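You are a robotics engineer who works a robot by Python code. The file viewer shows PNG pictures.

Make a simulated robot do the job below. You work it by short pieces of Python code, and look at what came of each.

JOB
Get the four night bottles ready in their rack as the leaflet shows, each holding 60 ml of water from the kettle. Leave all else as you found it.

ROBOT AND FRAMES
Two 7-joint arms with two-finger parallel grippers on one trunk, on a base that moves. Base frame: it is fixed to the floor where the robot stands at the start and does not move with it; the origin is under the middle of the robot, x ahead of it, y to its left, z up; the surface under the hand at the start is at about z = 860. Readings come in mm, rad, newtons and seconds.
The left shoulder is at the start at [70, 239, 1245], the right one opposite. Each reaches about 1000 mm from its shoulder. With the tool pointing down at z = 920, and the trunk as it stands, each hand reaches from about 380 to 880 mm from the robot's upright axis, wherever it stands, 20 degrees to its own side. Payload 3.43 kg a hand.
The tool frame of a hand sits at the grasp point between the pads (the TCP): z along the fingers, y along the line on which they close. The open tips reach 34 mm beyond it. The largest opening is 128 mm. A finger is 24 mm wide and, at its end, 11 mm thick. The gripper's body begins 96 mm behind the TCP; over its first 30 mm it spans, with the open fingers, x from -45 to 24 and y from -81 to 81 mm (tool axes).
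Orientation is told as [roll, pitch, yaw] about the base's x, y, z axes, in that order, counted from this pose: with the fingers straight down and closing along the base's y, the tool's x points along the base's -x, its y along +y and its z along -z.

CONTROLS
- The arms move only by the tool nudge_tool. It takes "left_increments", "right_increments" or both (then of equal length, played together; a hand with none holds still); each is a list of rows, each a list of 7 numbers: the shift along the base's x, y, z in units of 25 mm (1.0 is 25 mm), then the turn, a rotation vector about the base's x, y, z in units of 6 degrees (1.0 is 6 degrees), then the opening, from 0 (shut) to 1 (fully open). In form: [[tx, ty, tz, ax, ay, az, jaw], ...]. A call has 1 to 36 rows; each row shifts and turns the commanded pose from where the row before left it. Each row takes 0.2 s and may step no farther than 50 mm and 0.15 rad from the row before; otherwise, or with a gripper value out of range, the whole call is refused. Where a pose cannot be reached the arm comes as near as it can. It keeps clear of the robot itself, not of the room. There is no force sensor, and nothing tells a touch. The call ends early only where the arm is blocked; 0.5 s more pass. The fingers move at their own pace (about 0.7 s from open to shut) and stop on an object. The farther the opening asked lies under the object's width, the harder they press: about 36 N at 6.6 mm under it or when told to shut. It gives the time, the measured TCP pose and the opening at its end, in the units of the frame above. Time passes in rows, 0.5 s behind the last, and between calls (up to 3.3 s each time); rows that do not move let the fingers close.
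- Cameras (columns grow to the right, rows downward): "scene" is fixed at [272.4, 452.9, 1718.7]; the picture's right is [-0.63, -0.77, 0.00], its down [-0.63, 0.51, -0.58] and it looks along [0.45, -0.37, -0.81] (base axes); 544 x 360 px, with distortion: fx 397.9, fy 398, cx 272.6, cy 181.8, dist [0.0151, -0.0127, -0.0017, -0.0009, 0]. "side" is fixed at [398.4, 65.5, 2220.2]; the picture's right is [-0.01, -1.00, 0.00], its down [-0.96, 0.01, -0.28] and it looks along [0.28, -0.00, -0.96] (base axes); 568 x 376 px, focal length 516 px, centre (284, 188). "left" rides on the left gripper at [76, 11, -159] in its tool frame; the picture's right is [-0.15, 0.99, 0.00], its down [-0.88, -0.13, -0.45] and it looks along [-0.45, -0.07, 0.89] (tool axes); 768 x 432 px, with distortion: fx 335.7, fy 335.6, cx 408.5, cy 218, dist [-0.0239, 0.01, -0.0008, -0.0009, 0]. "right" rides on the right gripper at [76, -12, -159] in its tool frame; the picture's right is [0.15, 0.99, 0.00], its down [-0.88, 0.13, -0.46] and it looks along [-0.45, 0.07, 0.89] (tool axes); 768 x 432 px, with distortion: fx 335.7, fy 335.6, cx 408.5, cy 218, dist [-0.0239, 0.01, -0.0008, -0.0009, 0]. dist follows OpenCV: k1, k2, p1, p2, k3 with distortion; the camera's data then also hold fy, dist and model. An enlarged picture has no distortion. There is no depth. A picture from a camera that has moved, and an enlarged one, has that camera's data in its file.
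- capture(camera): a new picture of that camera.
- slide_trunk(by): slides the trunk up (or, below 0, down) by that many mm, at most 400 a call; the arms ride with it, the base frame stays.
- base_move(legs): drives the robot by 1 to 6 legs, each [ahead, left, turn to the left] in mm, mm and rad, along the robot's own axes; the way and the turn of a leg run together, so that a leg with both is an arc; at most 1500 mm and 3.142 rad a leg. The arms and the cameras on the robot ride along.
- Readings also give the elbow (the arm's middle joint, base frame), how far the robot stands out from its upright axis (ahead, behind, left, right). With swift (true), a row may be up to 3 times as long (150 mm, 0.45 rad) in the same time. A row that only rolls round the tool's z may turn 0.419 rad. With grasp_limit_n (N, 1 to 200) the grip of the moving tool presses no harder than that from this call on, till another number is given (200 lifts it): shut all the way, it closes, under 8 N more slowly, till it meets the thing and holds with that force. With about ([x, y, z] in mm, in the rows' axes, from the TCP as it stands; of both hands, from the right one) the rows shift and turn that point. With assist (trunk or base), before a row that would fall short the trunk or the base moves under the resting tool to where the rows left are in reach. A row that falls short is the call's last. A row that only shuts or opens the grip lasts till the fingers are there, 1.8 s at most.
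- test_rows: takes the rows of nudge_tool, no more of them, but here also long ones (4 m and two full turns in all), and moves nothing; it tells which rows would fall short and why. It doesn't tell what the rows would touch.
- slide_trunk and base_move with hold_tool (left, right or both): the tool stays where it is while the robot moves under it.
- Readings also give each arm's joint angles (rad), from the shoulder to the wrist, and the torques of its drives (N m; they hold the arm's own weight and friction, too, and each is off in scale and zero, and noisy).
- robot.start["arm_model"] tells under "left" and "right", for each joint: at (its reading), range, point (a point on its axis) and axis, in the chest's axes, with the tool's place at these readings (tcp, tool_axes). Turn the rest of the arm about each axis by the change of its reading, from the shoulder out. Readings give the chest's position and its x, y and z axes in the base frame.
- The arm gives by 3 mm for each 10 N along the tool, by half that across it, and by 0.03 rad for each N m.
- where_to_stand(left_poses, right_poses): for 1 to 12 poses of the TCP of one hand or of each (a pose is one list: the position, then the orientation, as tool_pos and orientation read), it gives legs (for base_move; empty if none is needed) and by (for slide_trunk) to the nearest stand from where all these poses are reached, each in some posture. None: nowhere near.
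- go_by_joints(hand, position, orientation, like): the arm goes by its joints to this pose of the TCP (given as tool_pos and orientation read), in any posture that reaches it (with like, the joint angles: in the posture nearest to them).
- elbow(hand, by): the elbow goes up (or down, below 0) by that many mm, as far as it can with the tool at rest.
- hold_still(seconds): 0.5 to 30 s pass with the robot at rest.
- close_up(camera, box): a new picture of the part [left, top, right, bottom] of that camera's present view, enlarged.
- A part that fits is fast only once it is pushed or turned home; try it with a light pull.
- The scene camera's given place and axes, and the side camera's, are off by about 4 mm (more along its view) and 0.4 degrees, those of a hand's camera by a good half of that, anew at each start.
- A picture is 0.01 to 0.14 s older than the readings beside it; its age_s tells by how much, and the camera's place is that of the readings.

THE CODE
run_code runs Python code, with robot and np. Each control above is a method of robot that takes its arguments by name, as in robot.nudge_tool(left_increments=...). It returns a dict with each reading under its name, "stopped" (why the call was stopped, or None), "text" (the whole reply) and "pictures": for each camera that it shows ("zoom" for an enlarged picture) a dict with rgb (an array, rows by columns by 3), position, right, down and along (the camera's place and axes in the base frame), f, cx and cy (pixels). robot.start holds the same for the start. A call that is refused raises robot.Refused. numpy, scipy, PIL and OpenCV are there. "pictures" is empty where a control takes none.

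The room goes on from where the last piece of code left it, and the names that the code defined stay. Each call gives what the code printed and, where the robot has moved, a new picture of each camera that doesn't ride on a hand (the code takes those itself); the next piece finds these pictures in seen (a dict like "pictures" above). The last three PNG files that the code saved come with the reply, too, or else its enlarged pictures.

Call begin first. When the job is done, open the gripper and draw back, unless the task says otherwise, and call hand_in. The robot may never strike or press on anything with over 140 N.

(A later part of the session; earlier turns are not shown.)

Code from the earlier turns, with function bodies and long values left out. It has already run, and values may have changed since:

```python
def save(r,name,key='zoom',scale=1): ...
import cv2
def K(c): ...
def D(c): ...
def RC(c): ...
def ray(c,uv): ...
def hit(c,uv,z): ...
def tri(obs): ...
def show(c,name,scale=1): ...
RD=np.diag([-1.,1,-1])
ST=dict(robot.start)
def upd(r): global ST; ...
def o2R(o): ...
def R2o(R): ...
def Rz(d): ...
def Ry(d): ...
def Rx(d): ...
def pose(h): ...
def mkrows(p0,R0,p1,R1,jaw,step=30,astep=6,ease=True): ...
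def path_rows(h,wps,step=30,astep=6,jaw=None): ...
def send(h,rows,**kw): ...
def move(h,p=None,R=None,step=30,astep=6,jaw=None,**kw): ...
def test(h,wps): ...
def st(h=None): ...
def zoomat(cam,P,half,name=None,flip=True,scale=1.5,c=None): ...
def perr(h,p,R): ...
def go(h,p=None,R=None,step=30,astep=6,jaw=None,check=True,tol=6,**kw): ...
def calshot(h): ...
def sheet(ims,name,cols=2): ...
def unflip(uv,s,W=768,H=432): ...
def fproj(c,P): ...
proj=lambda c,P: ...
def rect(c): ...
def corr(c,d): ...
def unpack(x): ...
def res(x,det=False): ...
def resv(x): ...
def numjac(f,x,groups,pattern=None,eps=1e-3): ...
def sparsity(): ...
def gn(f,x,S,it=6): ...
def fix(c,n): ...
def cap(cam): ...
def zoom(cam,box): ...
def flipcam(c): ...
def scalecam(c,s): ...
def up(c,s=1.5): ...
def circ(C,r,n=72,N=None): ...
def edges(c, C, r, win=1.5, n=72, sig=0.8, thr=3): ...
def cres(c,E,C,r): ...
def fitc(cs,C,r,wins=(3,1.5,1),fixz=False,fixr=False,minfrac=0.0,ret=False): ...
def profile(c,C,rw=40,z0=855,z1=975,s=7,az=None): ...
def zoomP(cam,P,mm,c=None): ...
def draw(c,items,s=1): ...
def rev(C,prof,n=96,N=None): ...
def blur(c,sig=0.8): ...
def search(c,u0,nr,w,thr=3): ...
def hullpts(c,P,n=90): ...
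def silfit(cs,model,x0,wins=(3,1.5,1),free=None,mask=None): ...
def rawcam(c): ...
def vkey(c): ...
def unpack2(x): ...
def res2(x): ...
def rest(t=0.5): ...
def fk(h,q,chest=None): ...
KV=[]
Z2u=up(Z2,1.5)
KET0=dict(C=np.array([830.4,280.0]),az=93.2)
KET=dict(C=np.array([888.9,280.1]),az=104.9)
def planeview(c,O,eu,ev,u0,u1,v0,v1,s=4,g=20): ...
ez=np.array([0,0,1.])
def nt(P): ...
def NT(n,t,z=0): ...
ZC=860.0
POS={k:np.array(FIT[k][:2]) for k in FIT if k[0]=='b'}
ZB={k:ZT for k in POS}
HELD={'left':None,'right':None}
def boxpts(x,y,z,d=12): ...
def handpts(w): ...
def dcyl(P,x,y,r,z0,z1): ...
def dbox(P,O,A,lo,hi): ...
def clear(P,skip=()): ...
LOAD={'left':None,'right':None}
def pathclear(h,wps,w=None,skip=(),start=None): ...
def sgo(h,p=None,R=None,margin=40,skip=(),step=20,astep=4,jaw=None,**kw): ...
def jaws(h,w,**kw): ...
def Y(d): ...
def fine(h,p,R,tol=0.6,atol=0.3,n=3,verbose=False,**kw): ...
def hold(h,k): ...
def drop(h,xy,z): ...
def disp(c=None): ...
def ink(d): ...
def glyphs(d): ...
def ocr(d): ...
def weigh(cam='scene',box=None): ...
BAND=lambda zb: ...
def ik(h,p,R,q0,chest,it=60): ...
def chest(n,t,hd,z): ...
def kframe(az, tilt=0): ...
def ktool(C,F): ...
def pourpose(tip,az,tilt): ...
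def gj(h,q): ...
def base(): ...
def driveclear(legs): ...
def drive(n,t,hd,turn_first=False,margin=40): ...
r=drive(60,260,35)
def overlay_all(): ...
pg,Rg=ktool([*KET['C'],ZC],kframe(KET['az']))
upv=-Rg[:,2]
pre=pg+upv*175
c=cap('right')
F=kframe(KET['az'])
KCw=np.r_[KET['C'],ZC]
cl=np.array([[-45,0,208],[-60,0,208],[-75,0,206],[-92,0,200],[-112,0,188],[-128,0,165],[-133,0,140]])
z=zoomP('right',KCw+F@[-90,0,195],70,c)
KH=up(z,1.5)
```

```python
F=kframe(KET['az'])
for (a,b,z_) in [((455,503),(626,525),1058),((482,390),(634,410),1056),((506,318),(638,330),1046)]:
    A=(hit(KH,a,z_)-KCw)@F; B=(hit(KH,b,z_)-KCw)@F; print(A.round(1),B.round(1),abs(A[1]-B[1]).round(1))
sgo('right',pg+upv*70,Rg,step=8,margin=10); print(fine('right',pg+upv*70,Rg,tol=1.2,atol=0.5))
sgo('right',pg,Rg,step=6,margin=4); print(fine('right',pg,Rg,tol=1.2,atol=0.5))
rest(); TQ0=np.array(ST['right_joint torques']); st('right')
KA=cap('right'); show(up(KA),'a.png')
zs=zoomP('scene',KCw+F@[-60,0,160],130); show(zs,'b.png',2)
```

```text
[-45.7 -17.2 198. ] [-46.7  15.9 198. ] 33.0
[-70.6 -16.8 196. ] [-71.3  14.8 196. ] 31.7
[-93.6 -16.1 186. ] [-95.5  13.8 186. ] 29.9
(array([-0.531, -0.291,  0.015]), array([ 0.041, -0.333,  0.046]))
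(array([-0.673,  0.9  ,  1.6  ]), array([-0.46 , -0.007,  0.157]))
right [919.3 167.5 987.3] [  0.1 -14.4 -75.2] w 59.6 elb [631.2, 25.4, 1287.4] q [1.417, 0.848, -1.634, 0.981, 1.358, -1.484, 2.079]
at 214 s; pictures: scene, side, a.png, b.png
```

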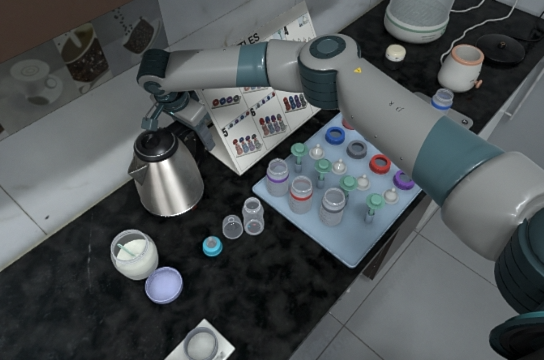

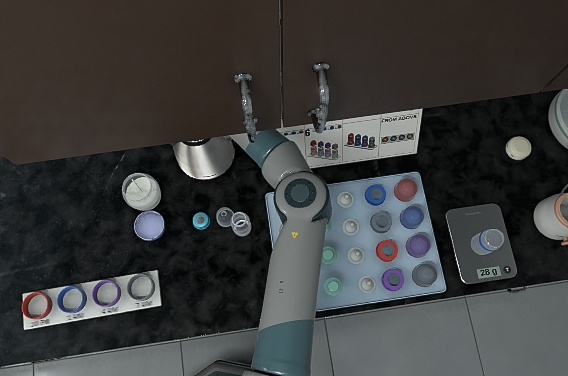

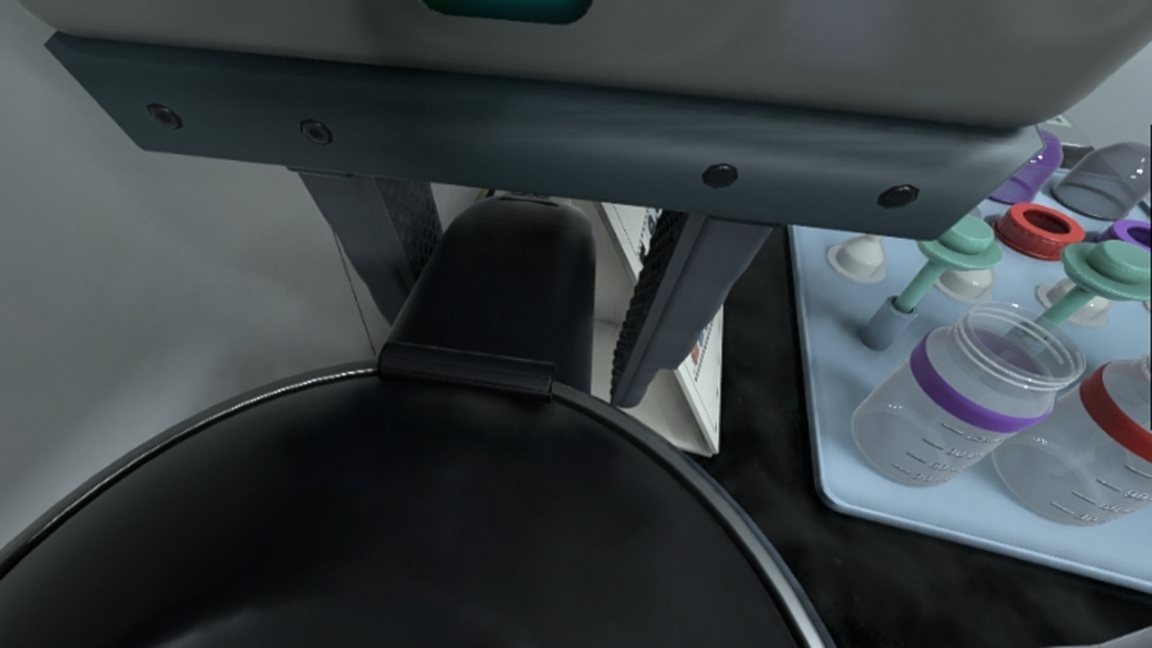

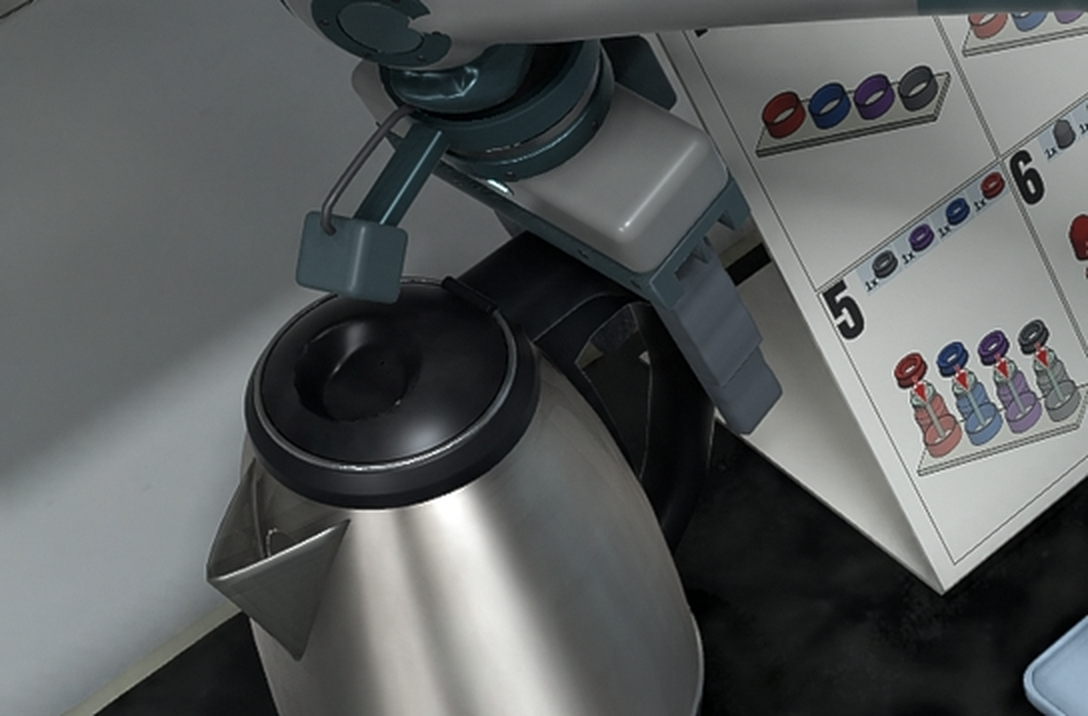

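```python
jaws('right',0,grasp_limit_n=200); rest(1); st('right'); KB=cap('right'); TQ1=np.array(ST['right_joint torques'])
def lidshift(c,ref):
    a=cv2.cvtColor(ref['rgb'],cv2.COLOR_RGB2GRAY); b=cv2.cvtColor(c['rgb'],cv2.COLOR_RGB2GRAY); o=[]
    for (x0,y0,x1,y1) in [(385,150,530,205),(500,140,640,195),(260,90,380,175)]:
        t=a[y0:y1,x0:x1]; s_=50; w=b[max(0,y0-s_):y1+s_,x0-s_:x1+s_]; m=cv2.matchTemplate(w,t,cv2.TM_CCOEFF_NORMED); _,mx,_,(i,j)=cv2.minMaxLoc(m); o.append((i-s_,j-s_,round(mx,2)))
    return o
print('closing shift',lidshift(KB,KA))
for i in range(4):
    send('right',[[0,0,2.5/25,0,0,0,0]]*2); c=cap('right'); print(pose('right')[0],np.degrees(ST['right_orientation']).round(1),ST['right_grip_width'],lidshift(c,KB),np.array(ST['right_joint torques'])-TQ1)
rest(2); c=cap('right'); print(lidshift(c,KB))
sheet([up(KB,1)['rgb'],up(c,1)['rgb']],'a.png'); zs=zoomP('scene',KCw+F@[-30,0,120],150); show(zs,'b.png',2)
```

```text
right [919.  166.7 987.1] [  0.  -14.6 -75.3] w 29.2 elb [629.8, 24.0, 1282.6] q [1.417, 0.848, -1.632, 0.983, 1.358, -1.487, 2.08]
closing shift [(-3, 0, 0.92), (-2, 0, 0.99), (1, 1, 0.93)]
[918.6 169.6 990.4] [  0.  -15.2 -75. ] 29.2 [(0, 0, 0.98), (0, 0, 0.99), (0, -1, 0.99)] [ 4.21  2.78  1.13 -1.15 -0.88 -0.56  0.07]
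[918.5 169.1 994.6] [ -0.2 -15.5 -75.1] 29.2 [(0, -6, 0.97), (-5, -5, 0.98), (1, -6, 0.98)] [ 4.89  2.83  1.85 -1.54 -0.81 -0.67 -0.05]
[ 919.1  168.3 1000.4] [ -0.2 -15.5 -75.1] 29.2 [(-1, -13, 0.92), (-12, -11, 0.94), (3, -10, 0.94)] [ 4.94  1.81  1.1  -1.15 -0.9  -0.73  0.08]
[ 919.7  168.6 1006.3] [ -0.2 -15.8 -75. ] 29.2 [(1, -21, 0.88), (-16, -18, 0.92), (5, -12, 0.86)] [ 4.88  2.08  1.75 -1.43 -0.88 -0.73  0.02]
[(0, -21, 0.88), (-17, -18, 0.91), (5, -11, 0.86)]
at 222 s; pictures: scene, side, a.png, b.png
```

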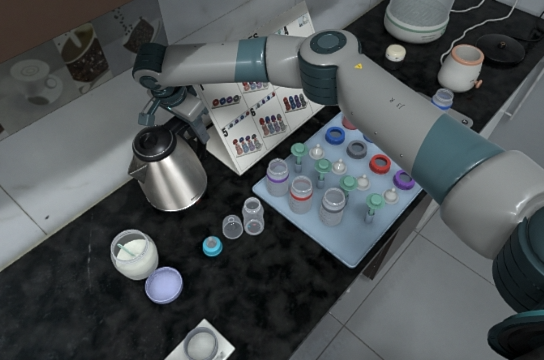

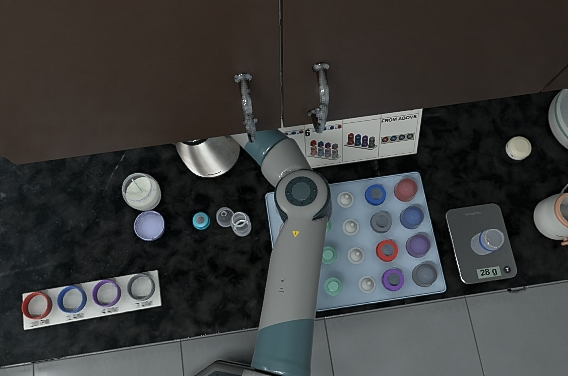

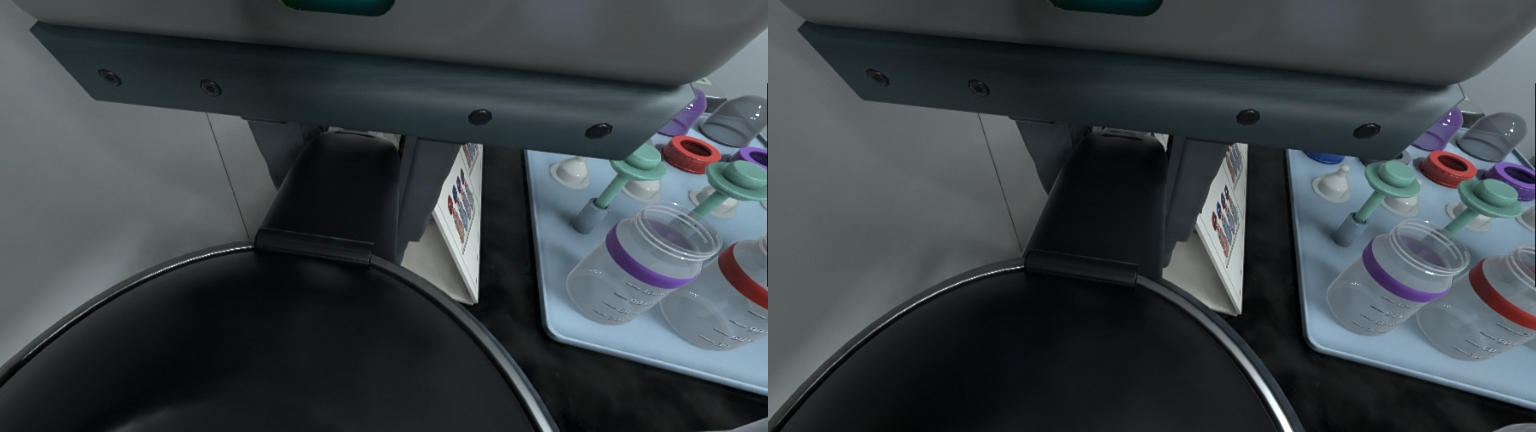

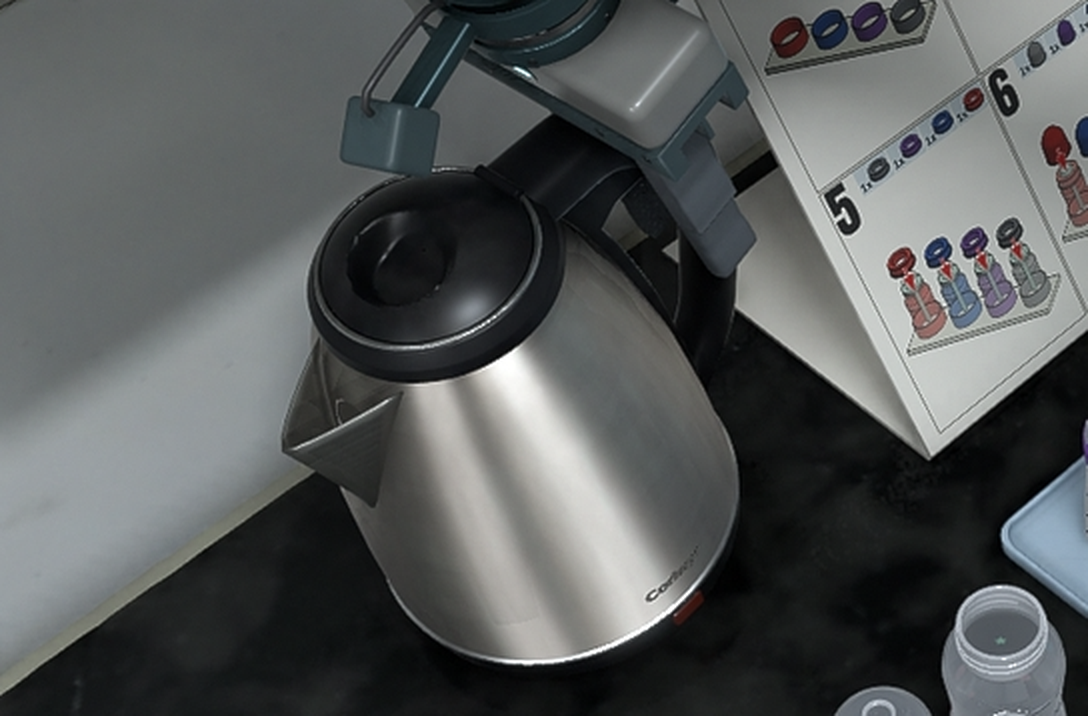

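```python
def avgtq(h,n=4):
    o=[]
    for i in range(n): rest(); o.append(ST[h+'_joint torques'])
    return np.mean(o,0),np.std(o,0)
TQ2,sd=avgtq('right'); print(TQ2-TQ1,sd,TQ1,TQ0)
def wrench(h,dt,sig=(1,1,.7,.5,.08,.08,.05)):
    T,RT,pts,axs=fk(h,ST[h+'_joint angles']); J=np.hstack([np.cross(axs,T-pts)/1000,axs]); Wt=1/np.array(sig)
    A=np.c_[J[:,2],J[:,3],J[:,4]]; x=np.linalg.lstsq(A*Wt[:,None],dt*Wt,rcond=None)[0]; return x,dt-A@x
print(wrench('right',TQ2-TQ1))
zs2=scalecam(zs,2)
def kpose(obs,x0):
    # obs: (camera, pixel, point in the kettle frame); x: position and turn
    f=lambda x:np.concatenate([proj(c,x[:3]+(Rz(x[3])@Ry(x[4])@Rx(x[5]))@np.array(P,float))[0]-u for c,u,P in obs])
    return f
F=kframe(KET['az']); print('spout in plane',(lambda d,o:(o+d*(((KCw-o)@F[:,1])/(d@F[:,1]))-KCw)@F)(ray(zs2,(283,452)),zs2['position']))
for i in range(4):
    send('right',[[0,0,-2.4/25,0,0,0,0]]*2); c=cap('right'); print(pose('right')[0],lidshift(c,KB),np.array(ST['right_joint torques'])-TQ1)
```

```text
[ 4.342  2.018  1.845 -1.198 -0.7   -0.647 -0.027] [0.13  0.295 0.03  0.08  0.012 0.026 0.015] [28.51  1.63  7.92  0.89  0.11  0.25  0.08] [26.86  2.71  7.24  0.24 -0.27 -0.12  0.11]
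(array([ 8.3  , -0.448,  0.093]), array([-0.44 ,  1.621,  0.31 , -1.   ,  0.013, -0.018,  0.027]))
spout in plane [ 88.905   0.    183.662]
[ 919.3  166.2 1002.7] [(-1, -21, 0.87), (-17, -18, 0.92), (4, -9, 0.86)] [ 0.3  -0.56  0.93  0.47  0.17 -0.18  0.02]
[920.8 167.8 999.2] [(0, -16, 0.89), (-14, -14, 0.93), (2, -5, 0.87)] [ 0.33 -1.13  0.45  1.03  0.05 -0.23  0.  ]
[921.  167.8 994.4] [(0, -11, 0.94), (-11, -9, 0.95), (0, -8, 0.9)] [-0.41 -1.26  0.51  0.84  0.46 -0.04 -0.09]
[919.8 167.  989.7] [(0, -3, 0.95), (-4, -2, 0.97), (-1, -1, 0.98)] [-0.63 -0.69  0.52  0.96  0.   -0.26  0.02]
at 227 s; pictures: scene, side
```

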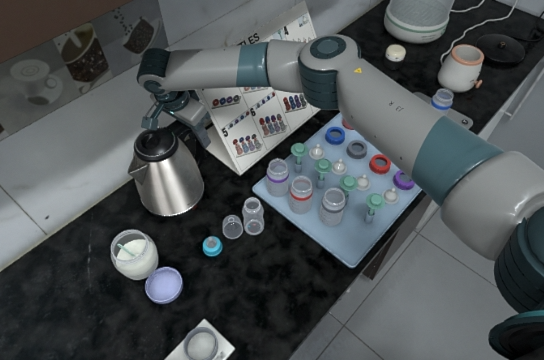

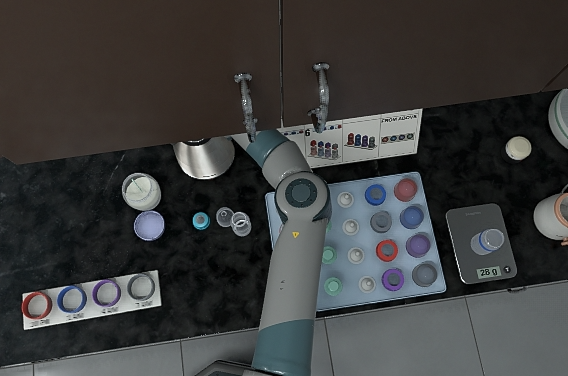

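```python
F=kframe(KET['az']); piv=KCw+F@[70,0,0]
p,R=pose('right'); p=p+[0,0,6]
wps=[(p,R)]+[(piv+Rz(-a)@(p-piv),Rz(-a)@R) for a in np.arange(1.5,24.1,1.5)]
print(test('right',[wps[8],wps[-1]]),pathclear('right',wps[::4],30,skip=('kettle','handle')))
send('right',path_rows('right',wps[:9],step=6,astep=2)); c=cap('right'); print(lidshift(c,KB),np.array(ST['right_joint torques'])-TQ1)
send('right',path_rows('right',wps[9:],step=6,astep=2)); c=cap('right'); print(lidshift(c,KB),np.array(ST['right_joint torques'])-TQ1)
p,R=pose('right'); go('right',[p[0],p[1],987.5],R,step=3); rest(); c=cap('right'); print(lidshift(c,KB)); st('right')
sheet([up(KB,1)['rgb'],up(c,1)['rgb']],'a.png'); zs=zoomP('scene',KCw+F@[-30,0,120],150); show(zs,'b.png',2)
```

```text
every row is in reach [('leaflet', 20.5), ('wall', 36.6), ('b_purple', 91.7), ('counter', 93.7)]
[(-1, -6, 0.88), (-4, -6, 0.9), (50, 2, 0.45)] [ 1.81  3.    2.64 -0.18 -0.41 -0.9  -0.1 ]
[(0, -13, 0.84), (-30, -4, 0.76), (-17, 19, 0.5)] [-0.4   2.41  2.98 -0.22 -0.12 -0.91 -0.21]
[(-1, -13, 0.84), (-26, -6, 0.78), (-18, 22, 0.51)]
right [842.5 161.9 990.3] [ -0.1 -12.8 -99.4] w 29.2 elb [619.9, -29.7, 1286.1] q [1.367, 0.977, -1.559, 1.286, 1.396, -1.583, 2.655]
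at 233 s; pictures: scene, side, a.png, b.png
```

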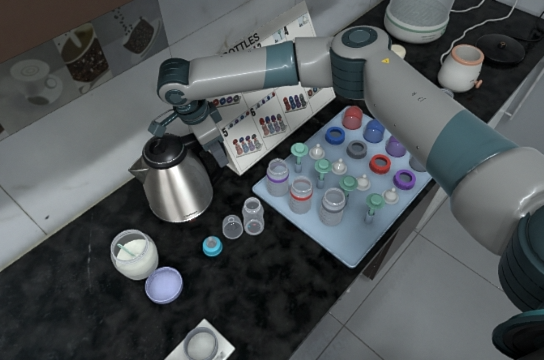

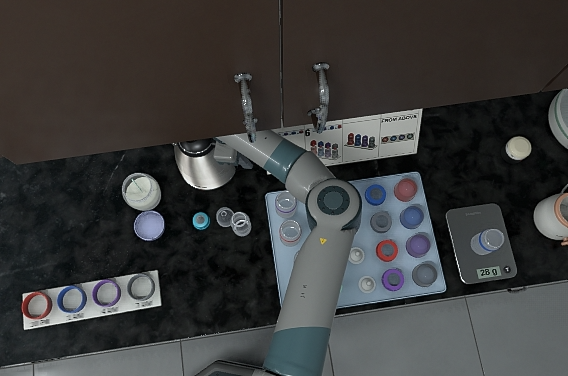

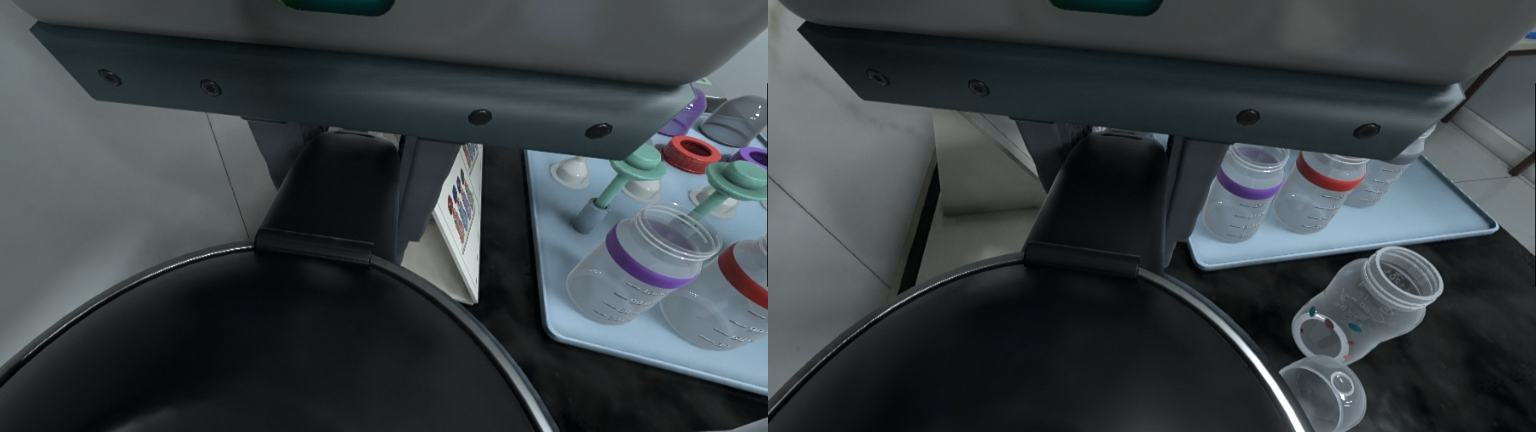

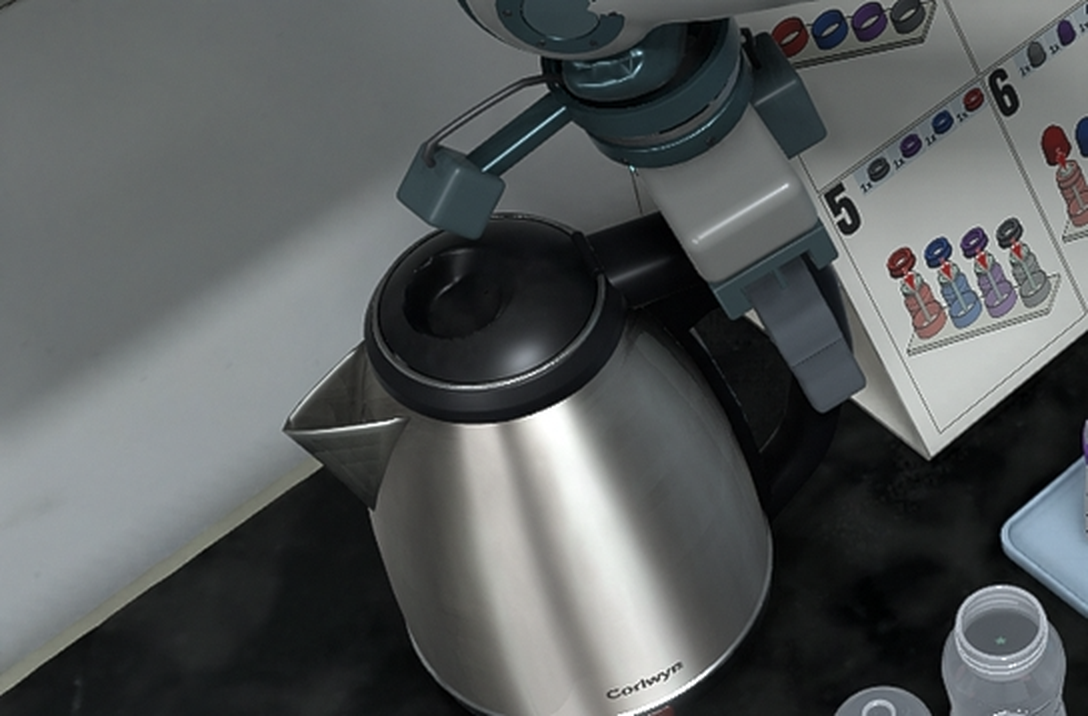

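```python
send('right',[[0,0,2/25,0,0,0,0]]); jaws('right',60); rest(); st('right')
p,R=pose('right'); KET=dict(C=np.array([859.,278.]),az=81.)
go('right',p-R[:,2]*170,R,step=8); rest(); c=cap('right'); KH=up(zoomP('right',[845,220,1060],90,c),1.5)
zs=scalecam(zoomP('scene',[855,260,990],150),2); show(zs,'a.png'); show(KH,'b.png'); st('right')
```

```text
right [841.3 164.4 990.1] [ -0.1 -13.5 -99.3] w 60.4 elb [621.1, -23.6, 1287.6] q [1.367, 0.969, -1.562, 1.276, 1.396, -1.592, 2.653]
right [ 848.7  203.3 1155.9] [ -0.2 -13.5 -99.4] w 60.4 elb [628.4, 4.4, 1353.1] q [1.623, 0.908, -1.511, 1.248, 1.461, -1.883, 2.651]
at 241 s; pictures: scene, side, a.png, b.png
```

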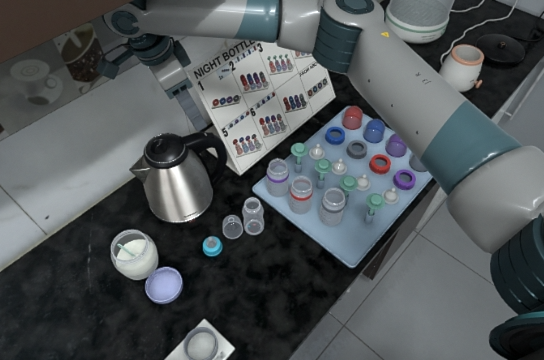

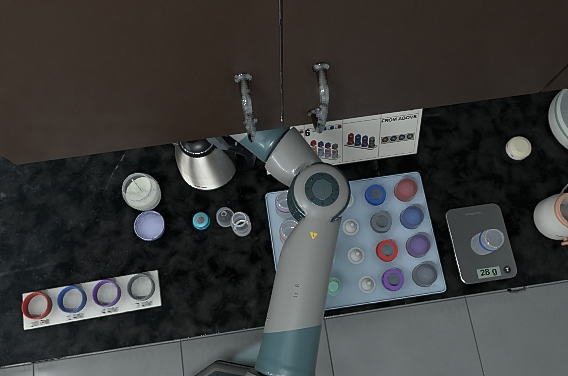

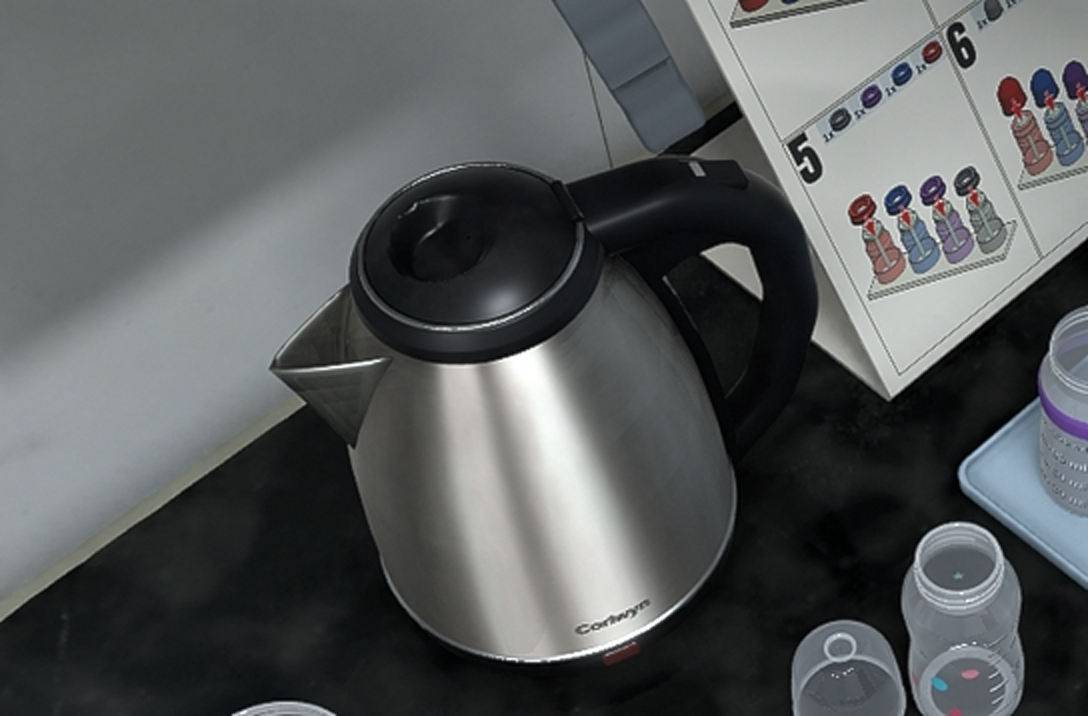

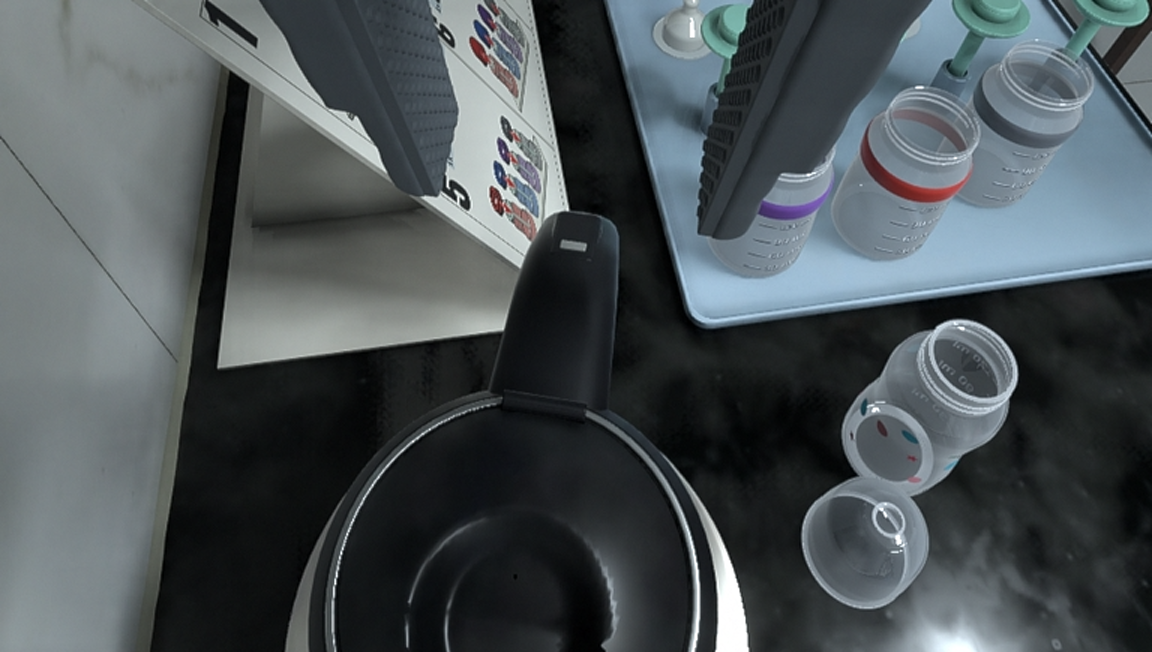

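```python
def ketpose(sp,mk):
    d=(sp-mk)[:2]; L=np.linalg.norm(d); d/=L; return dict(C=(sp[:2]-87.8*d+mk[:2]+93*d)/2,az=float(np.degrees(np.arctan2(d[1],d[0])))),L
mk,e=tri([(zs,(698,169)),(KH,(573,245))]); print(mk,e)
KET,L=ketpose(hit(zs,(272,367),1045.3),hit(KH,(573,245),1060.5)); print(KET,L)
print(fitc([KH],[*KET['C'],1067],42.2,fixz=True))
sgo('right',[760,90,1160],Y(-90),step=10,astep=3,margin=35)
sgo('right',[700,0,1130],Y(60),step=10,astep=6)
R=Rz(75)@Ry(-35)@RD
sgo('right',[790,40,1070],R,step=10,astep=4,margin=35); rest(); st('right')
F=kframe(KET['az']); KCw=np.r_[KET['C'],ZC]
c=cap('right'); KW=up(zoomP('right',KCw+F@[-120,0,125],100,c),1.5); show(KW,'a.png')
im=planeview(KW,KCw+F@[-120,0,0],-F[:,1],ez,-50,50,40,210,5,10); show(np.clip(255*(im/255.)**0.55,0,255).astype(np.uint8),'b.png')
```

```text
[ 845.186  178.976 1059.431] [array([ 0.6, -0.9]), array([0.2, 1.4])]
{'C': array([860.121, 270.999]), 'az': 80.83659065838516} 180.9678663704188
(array([ 859.854,  272.564, 1067.   ,   42.422]), (1, 42, 0.64))
right [ 790.5   42.2 1068.1] [ -0.2 -35.   74.9] w 60.4 elb [462.6, -248.3, 1336.8] q [1.264, 1.628, -1.482, 1.628, 2.058, -0.922, -0.92]
at 254 s; pictures: scene, side, a.png, b.png
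```

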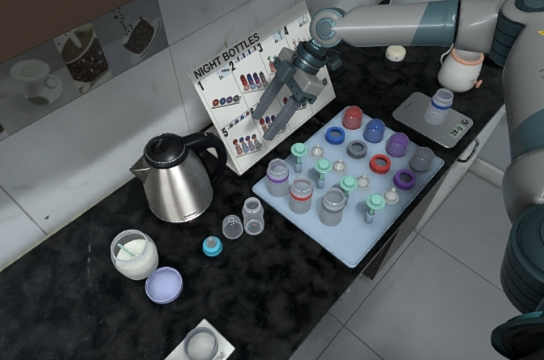

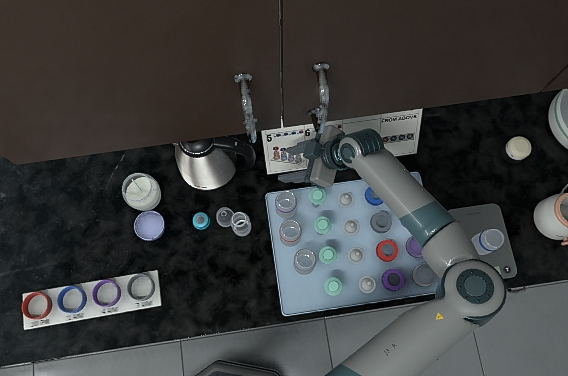

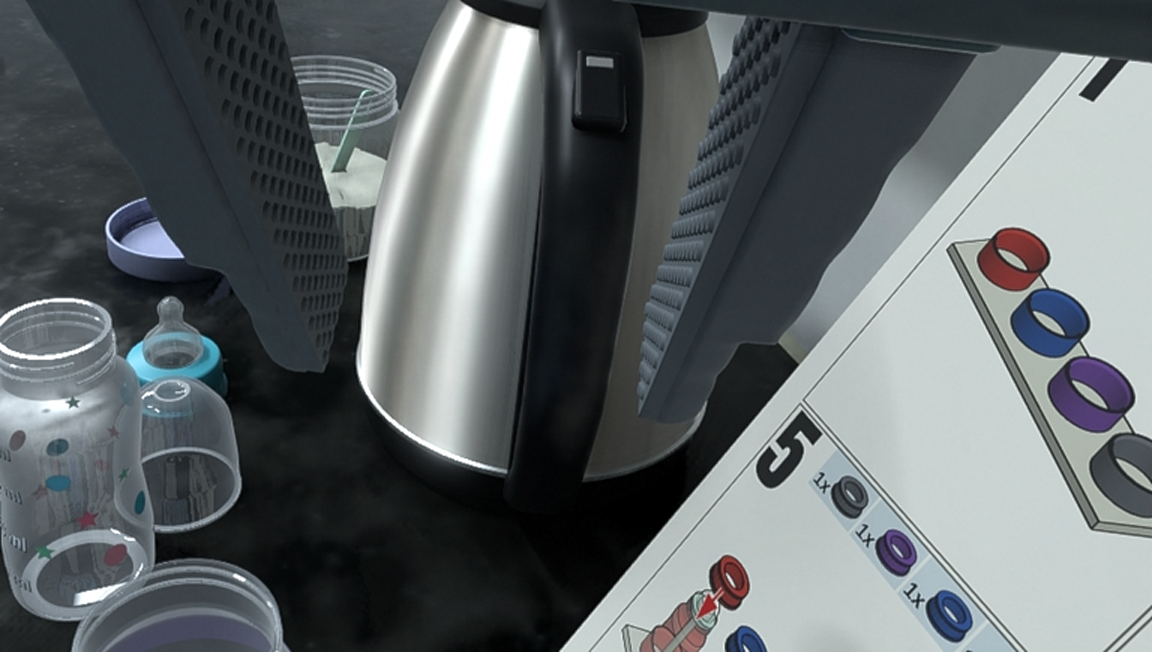

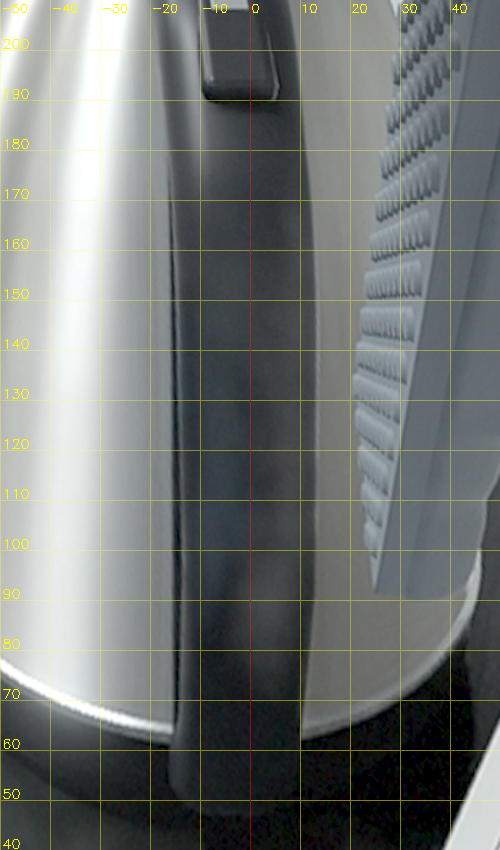

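```python
def gam(im,g=0.5): return np.clip(255*(im/255.)**g,0,255).astype(np.uint8)
F0=kframe(KET0['az']); O0=np.r_[KET0['C'],ZC]
a=planeview(dict(KV[0],rgb=gam(KV[0]['rgb'])),O0,-F0[:,0],ez,40,150,30,220,5,10)
b=planeview(dict(Z2u,rgb=gam(Z2u['rgb'])),O0,-F0[:,0],ez,40,150,30,220,5,10)
print((KV[0]['position']-O0)@F0,(Z2u['position']-O0)@F0)
sgo('right',[690,60,1130],Rz(20)@Ry(-35)@RD,step=10,astep=4,margin=35)
sgo('right',[700,160,1075],Rz(0)@Ry(-50)@RD,step=10,astep=4,margin=35); rest(); st('right')
c=cap('right'); KW2=up(zoomP('right',KCw+F@[-100,0,125],100,c),1.5); print((c['position']-KCw)@F)
c_=planeview(dict(KW2,rgb=gam(KW2['rgb'])),KCw,-F[:,0],ez,40,150,30,220,5,10)
show(np.hstack([a,b,c_]),'a.png'); show(KW2,'b.png')
```

```text
[-42.379 317.38  321.291] [115.017 389.617 320.35 ]
right [ 702.   160.  1075.5] [ -0.1 -49.8   0.6] w 60.4 elb [535.9, -176.8, 1290.9] q [1.182, 1.363, -1.546, 2.461, 0.38, -1.574, 1.784]
[-175.103  304.508  258.038]
at 261 s; pictures: scene, side, a.png, b.png
```

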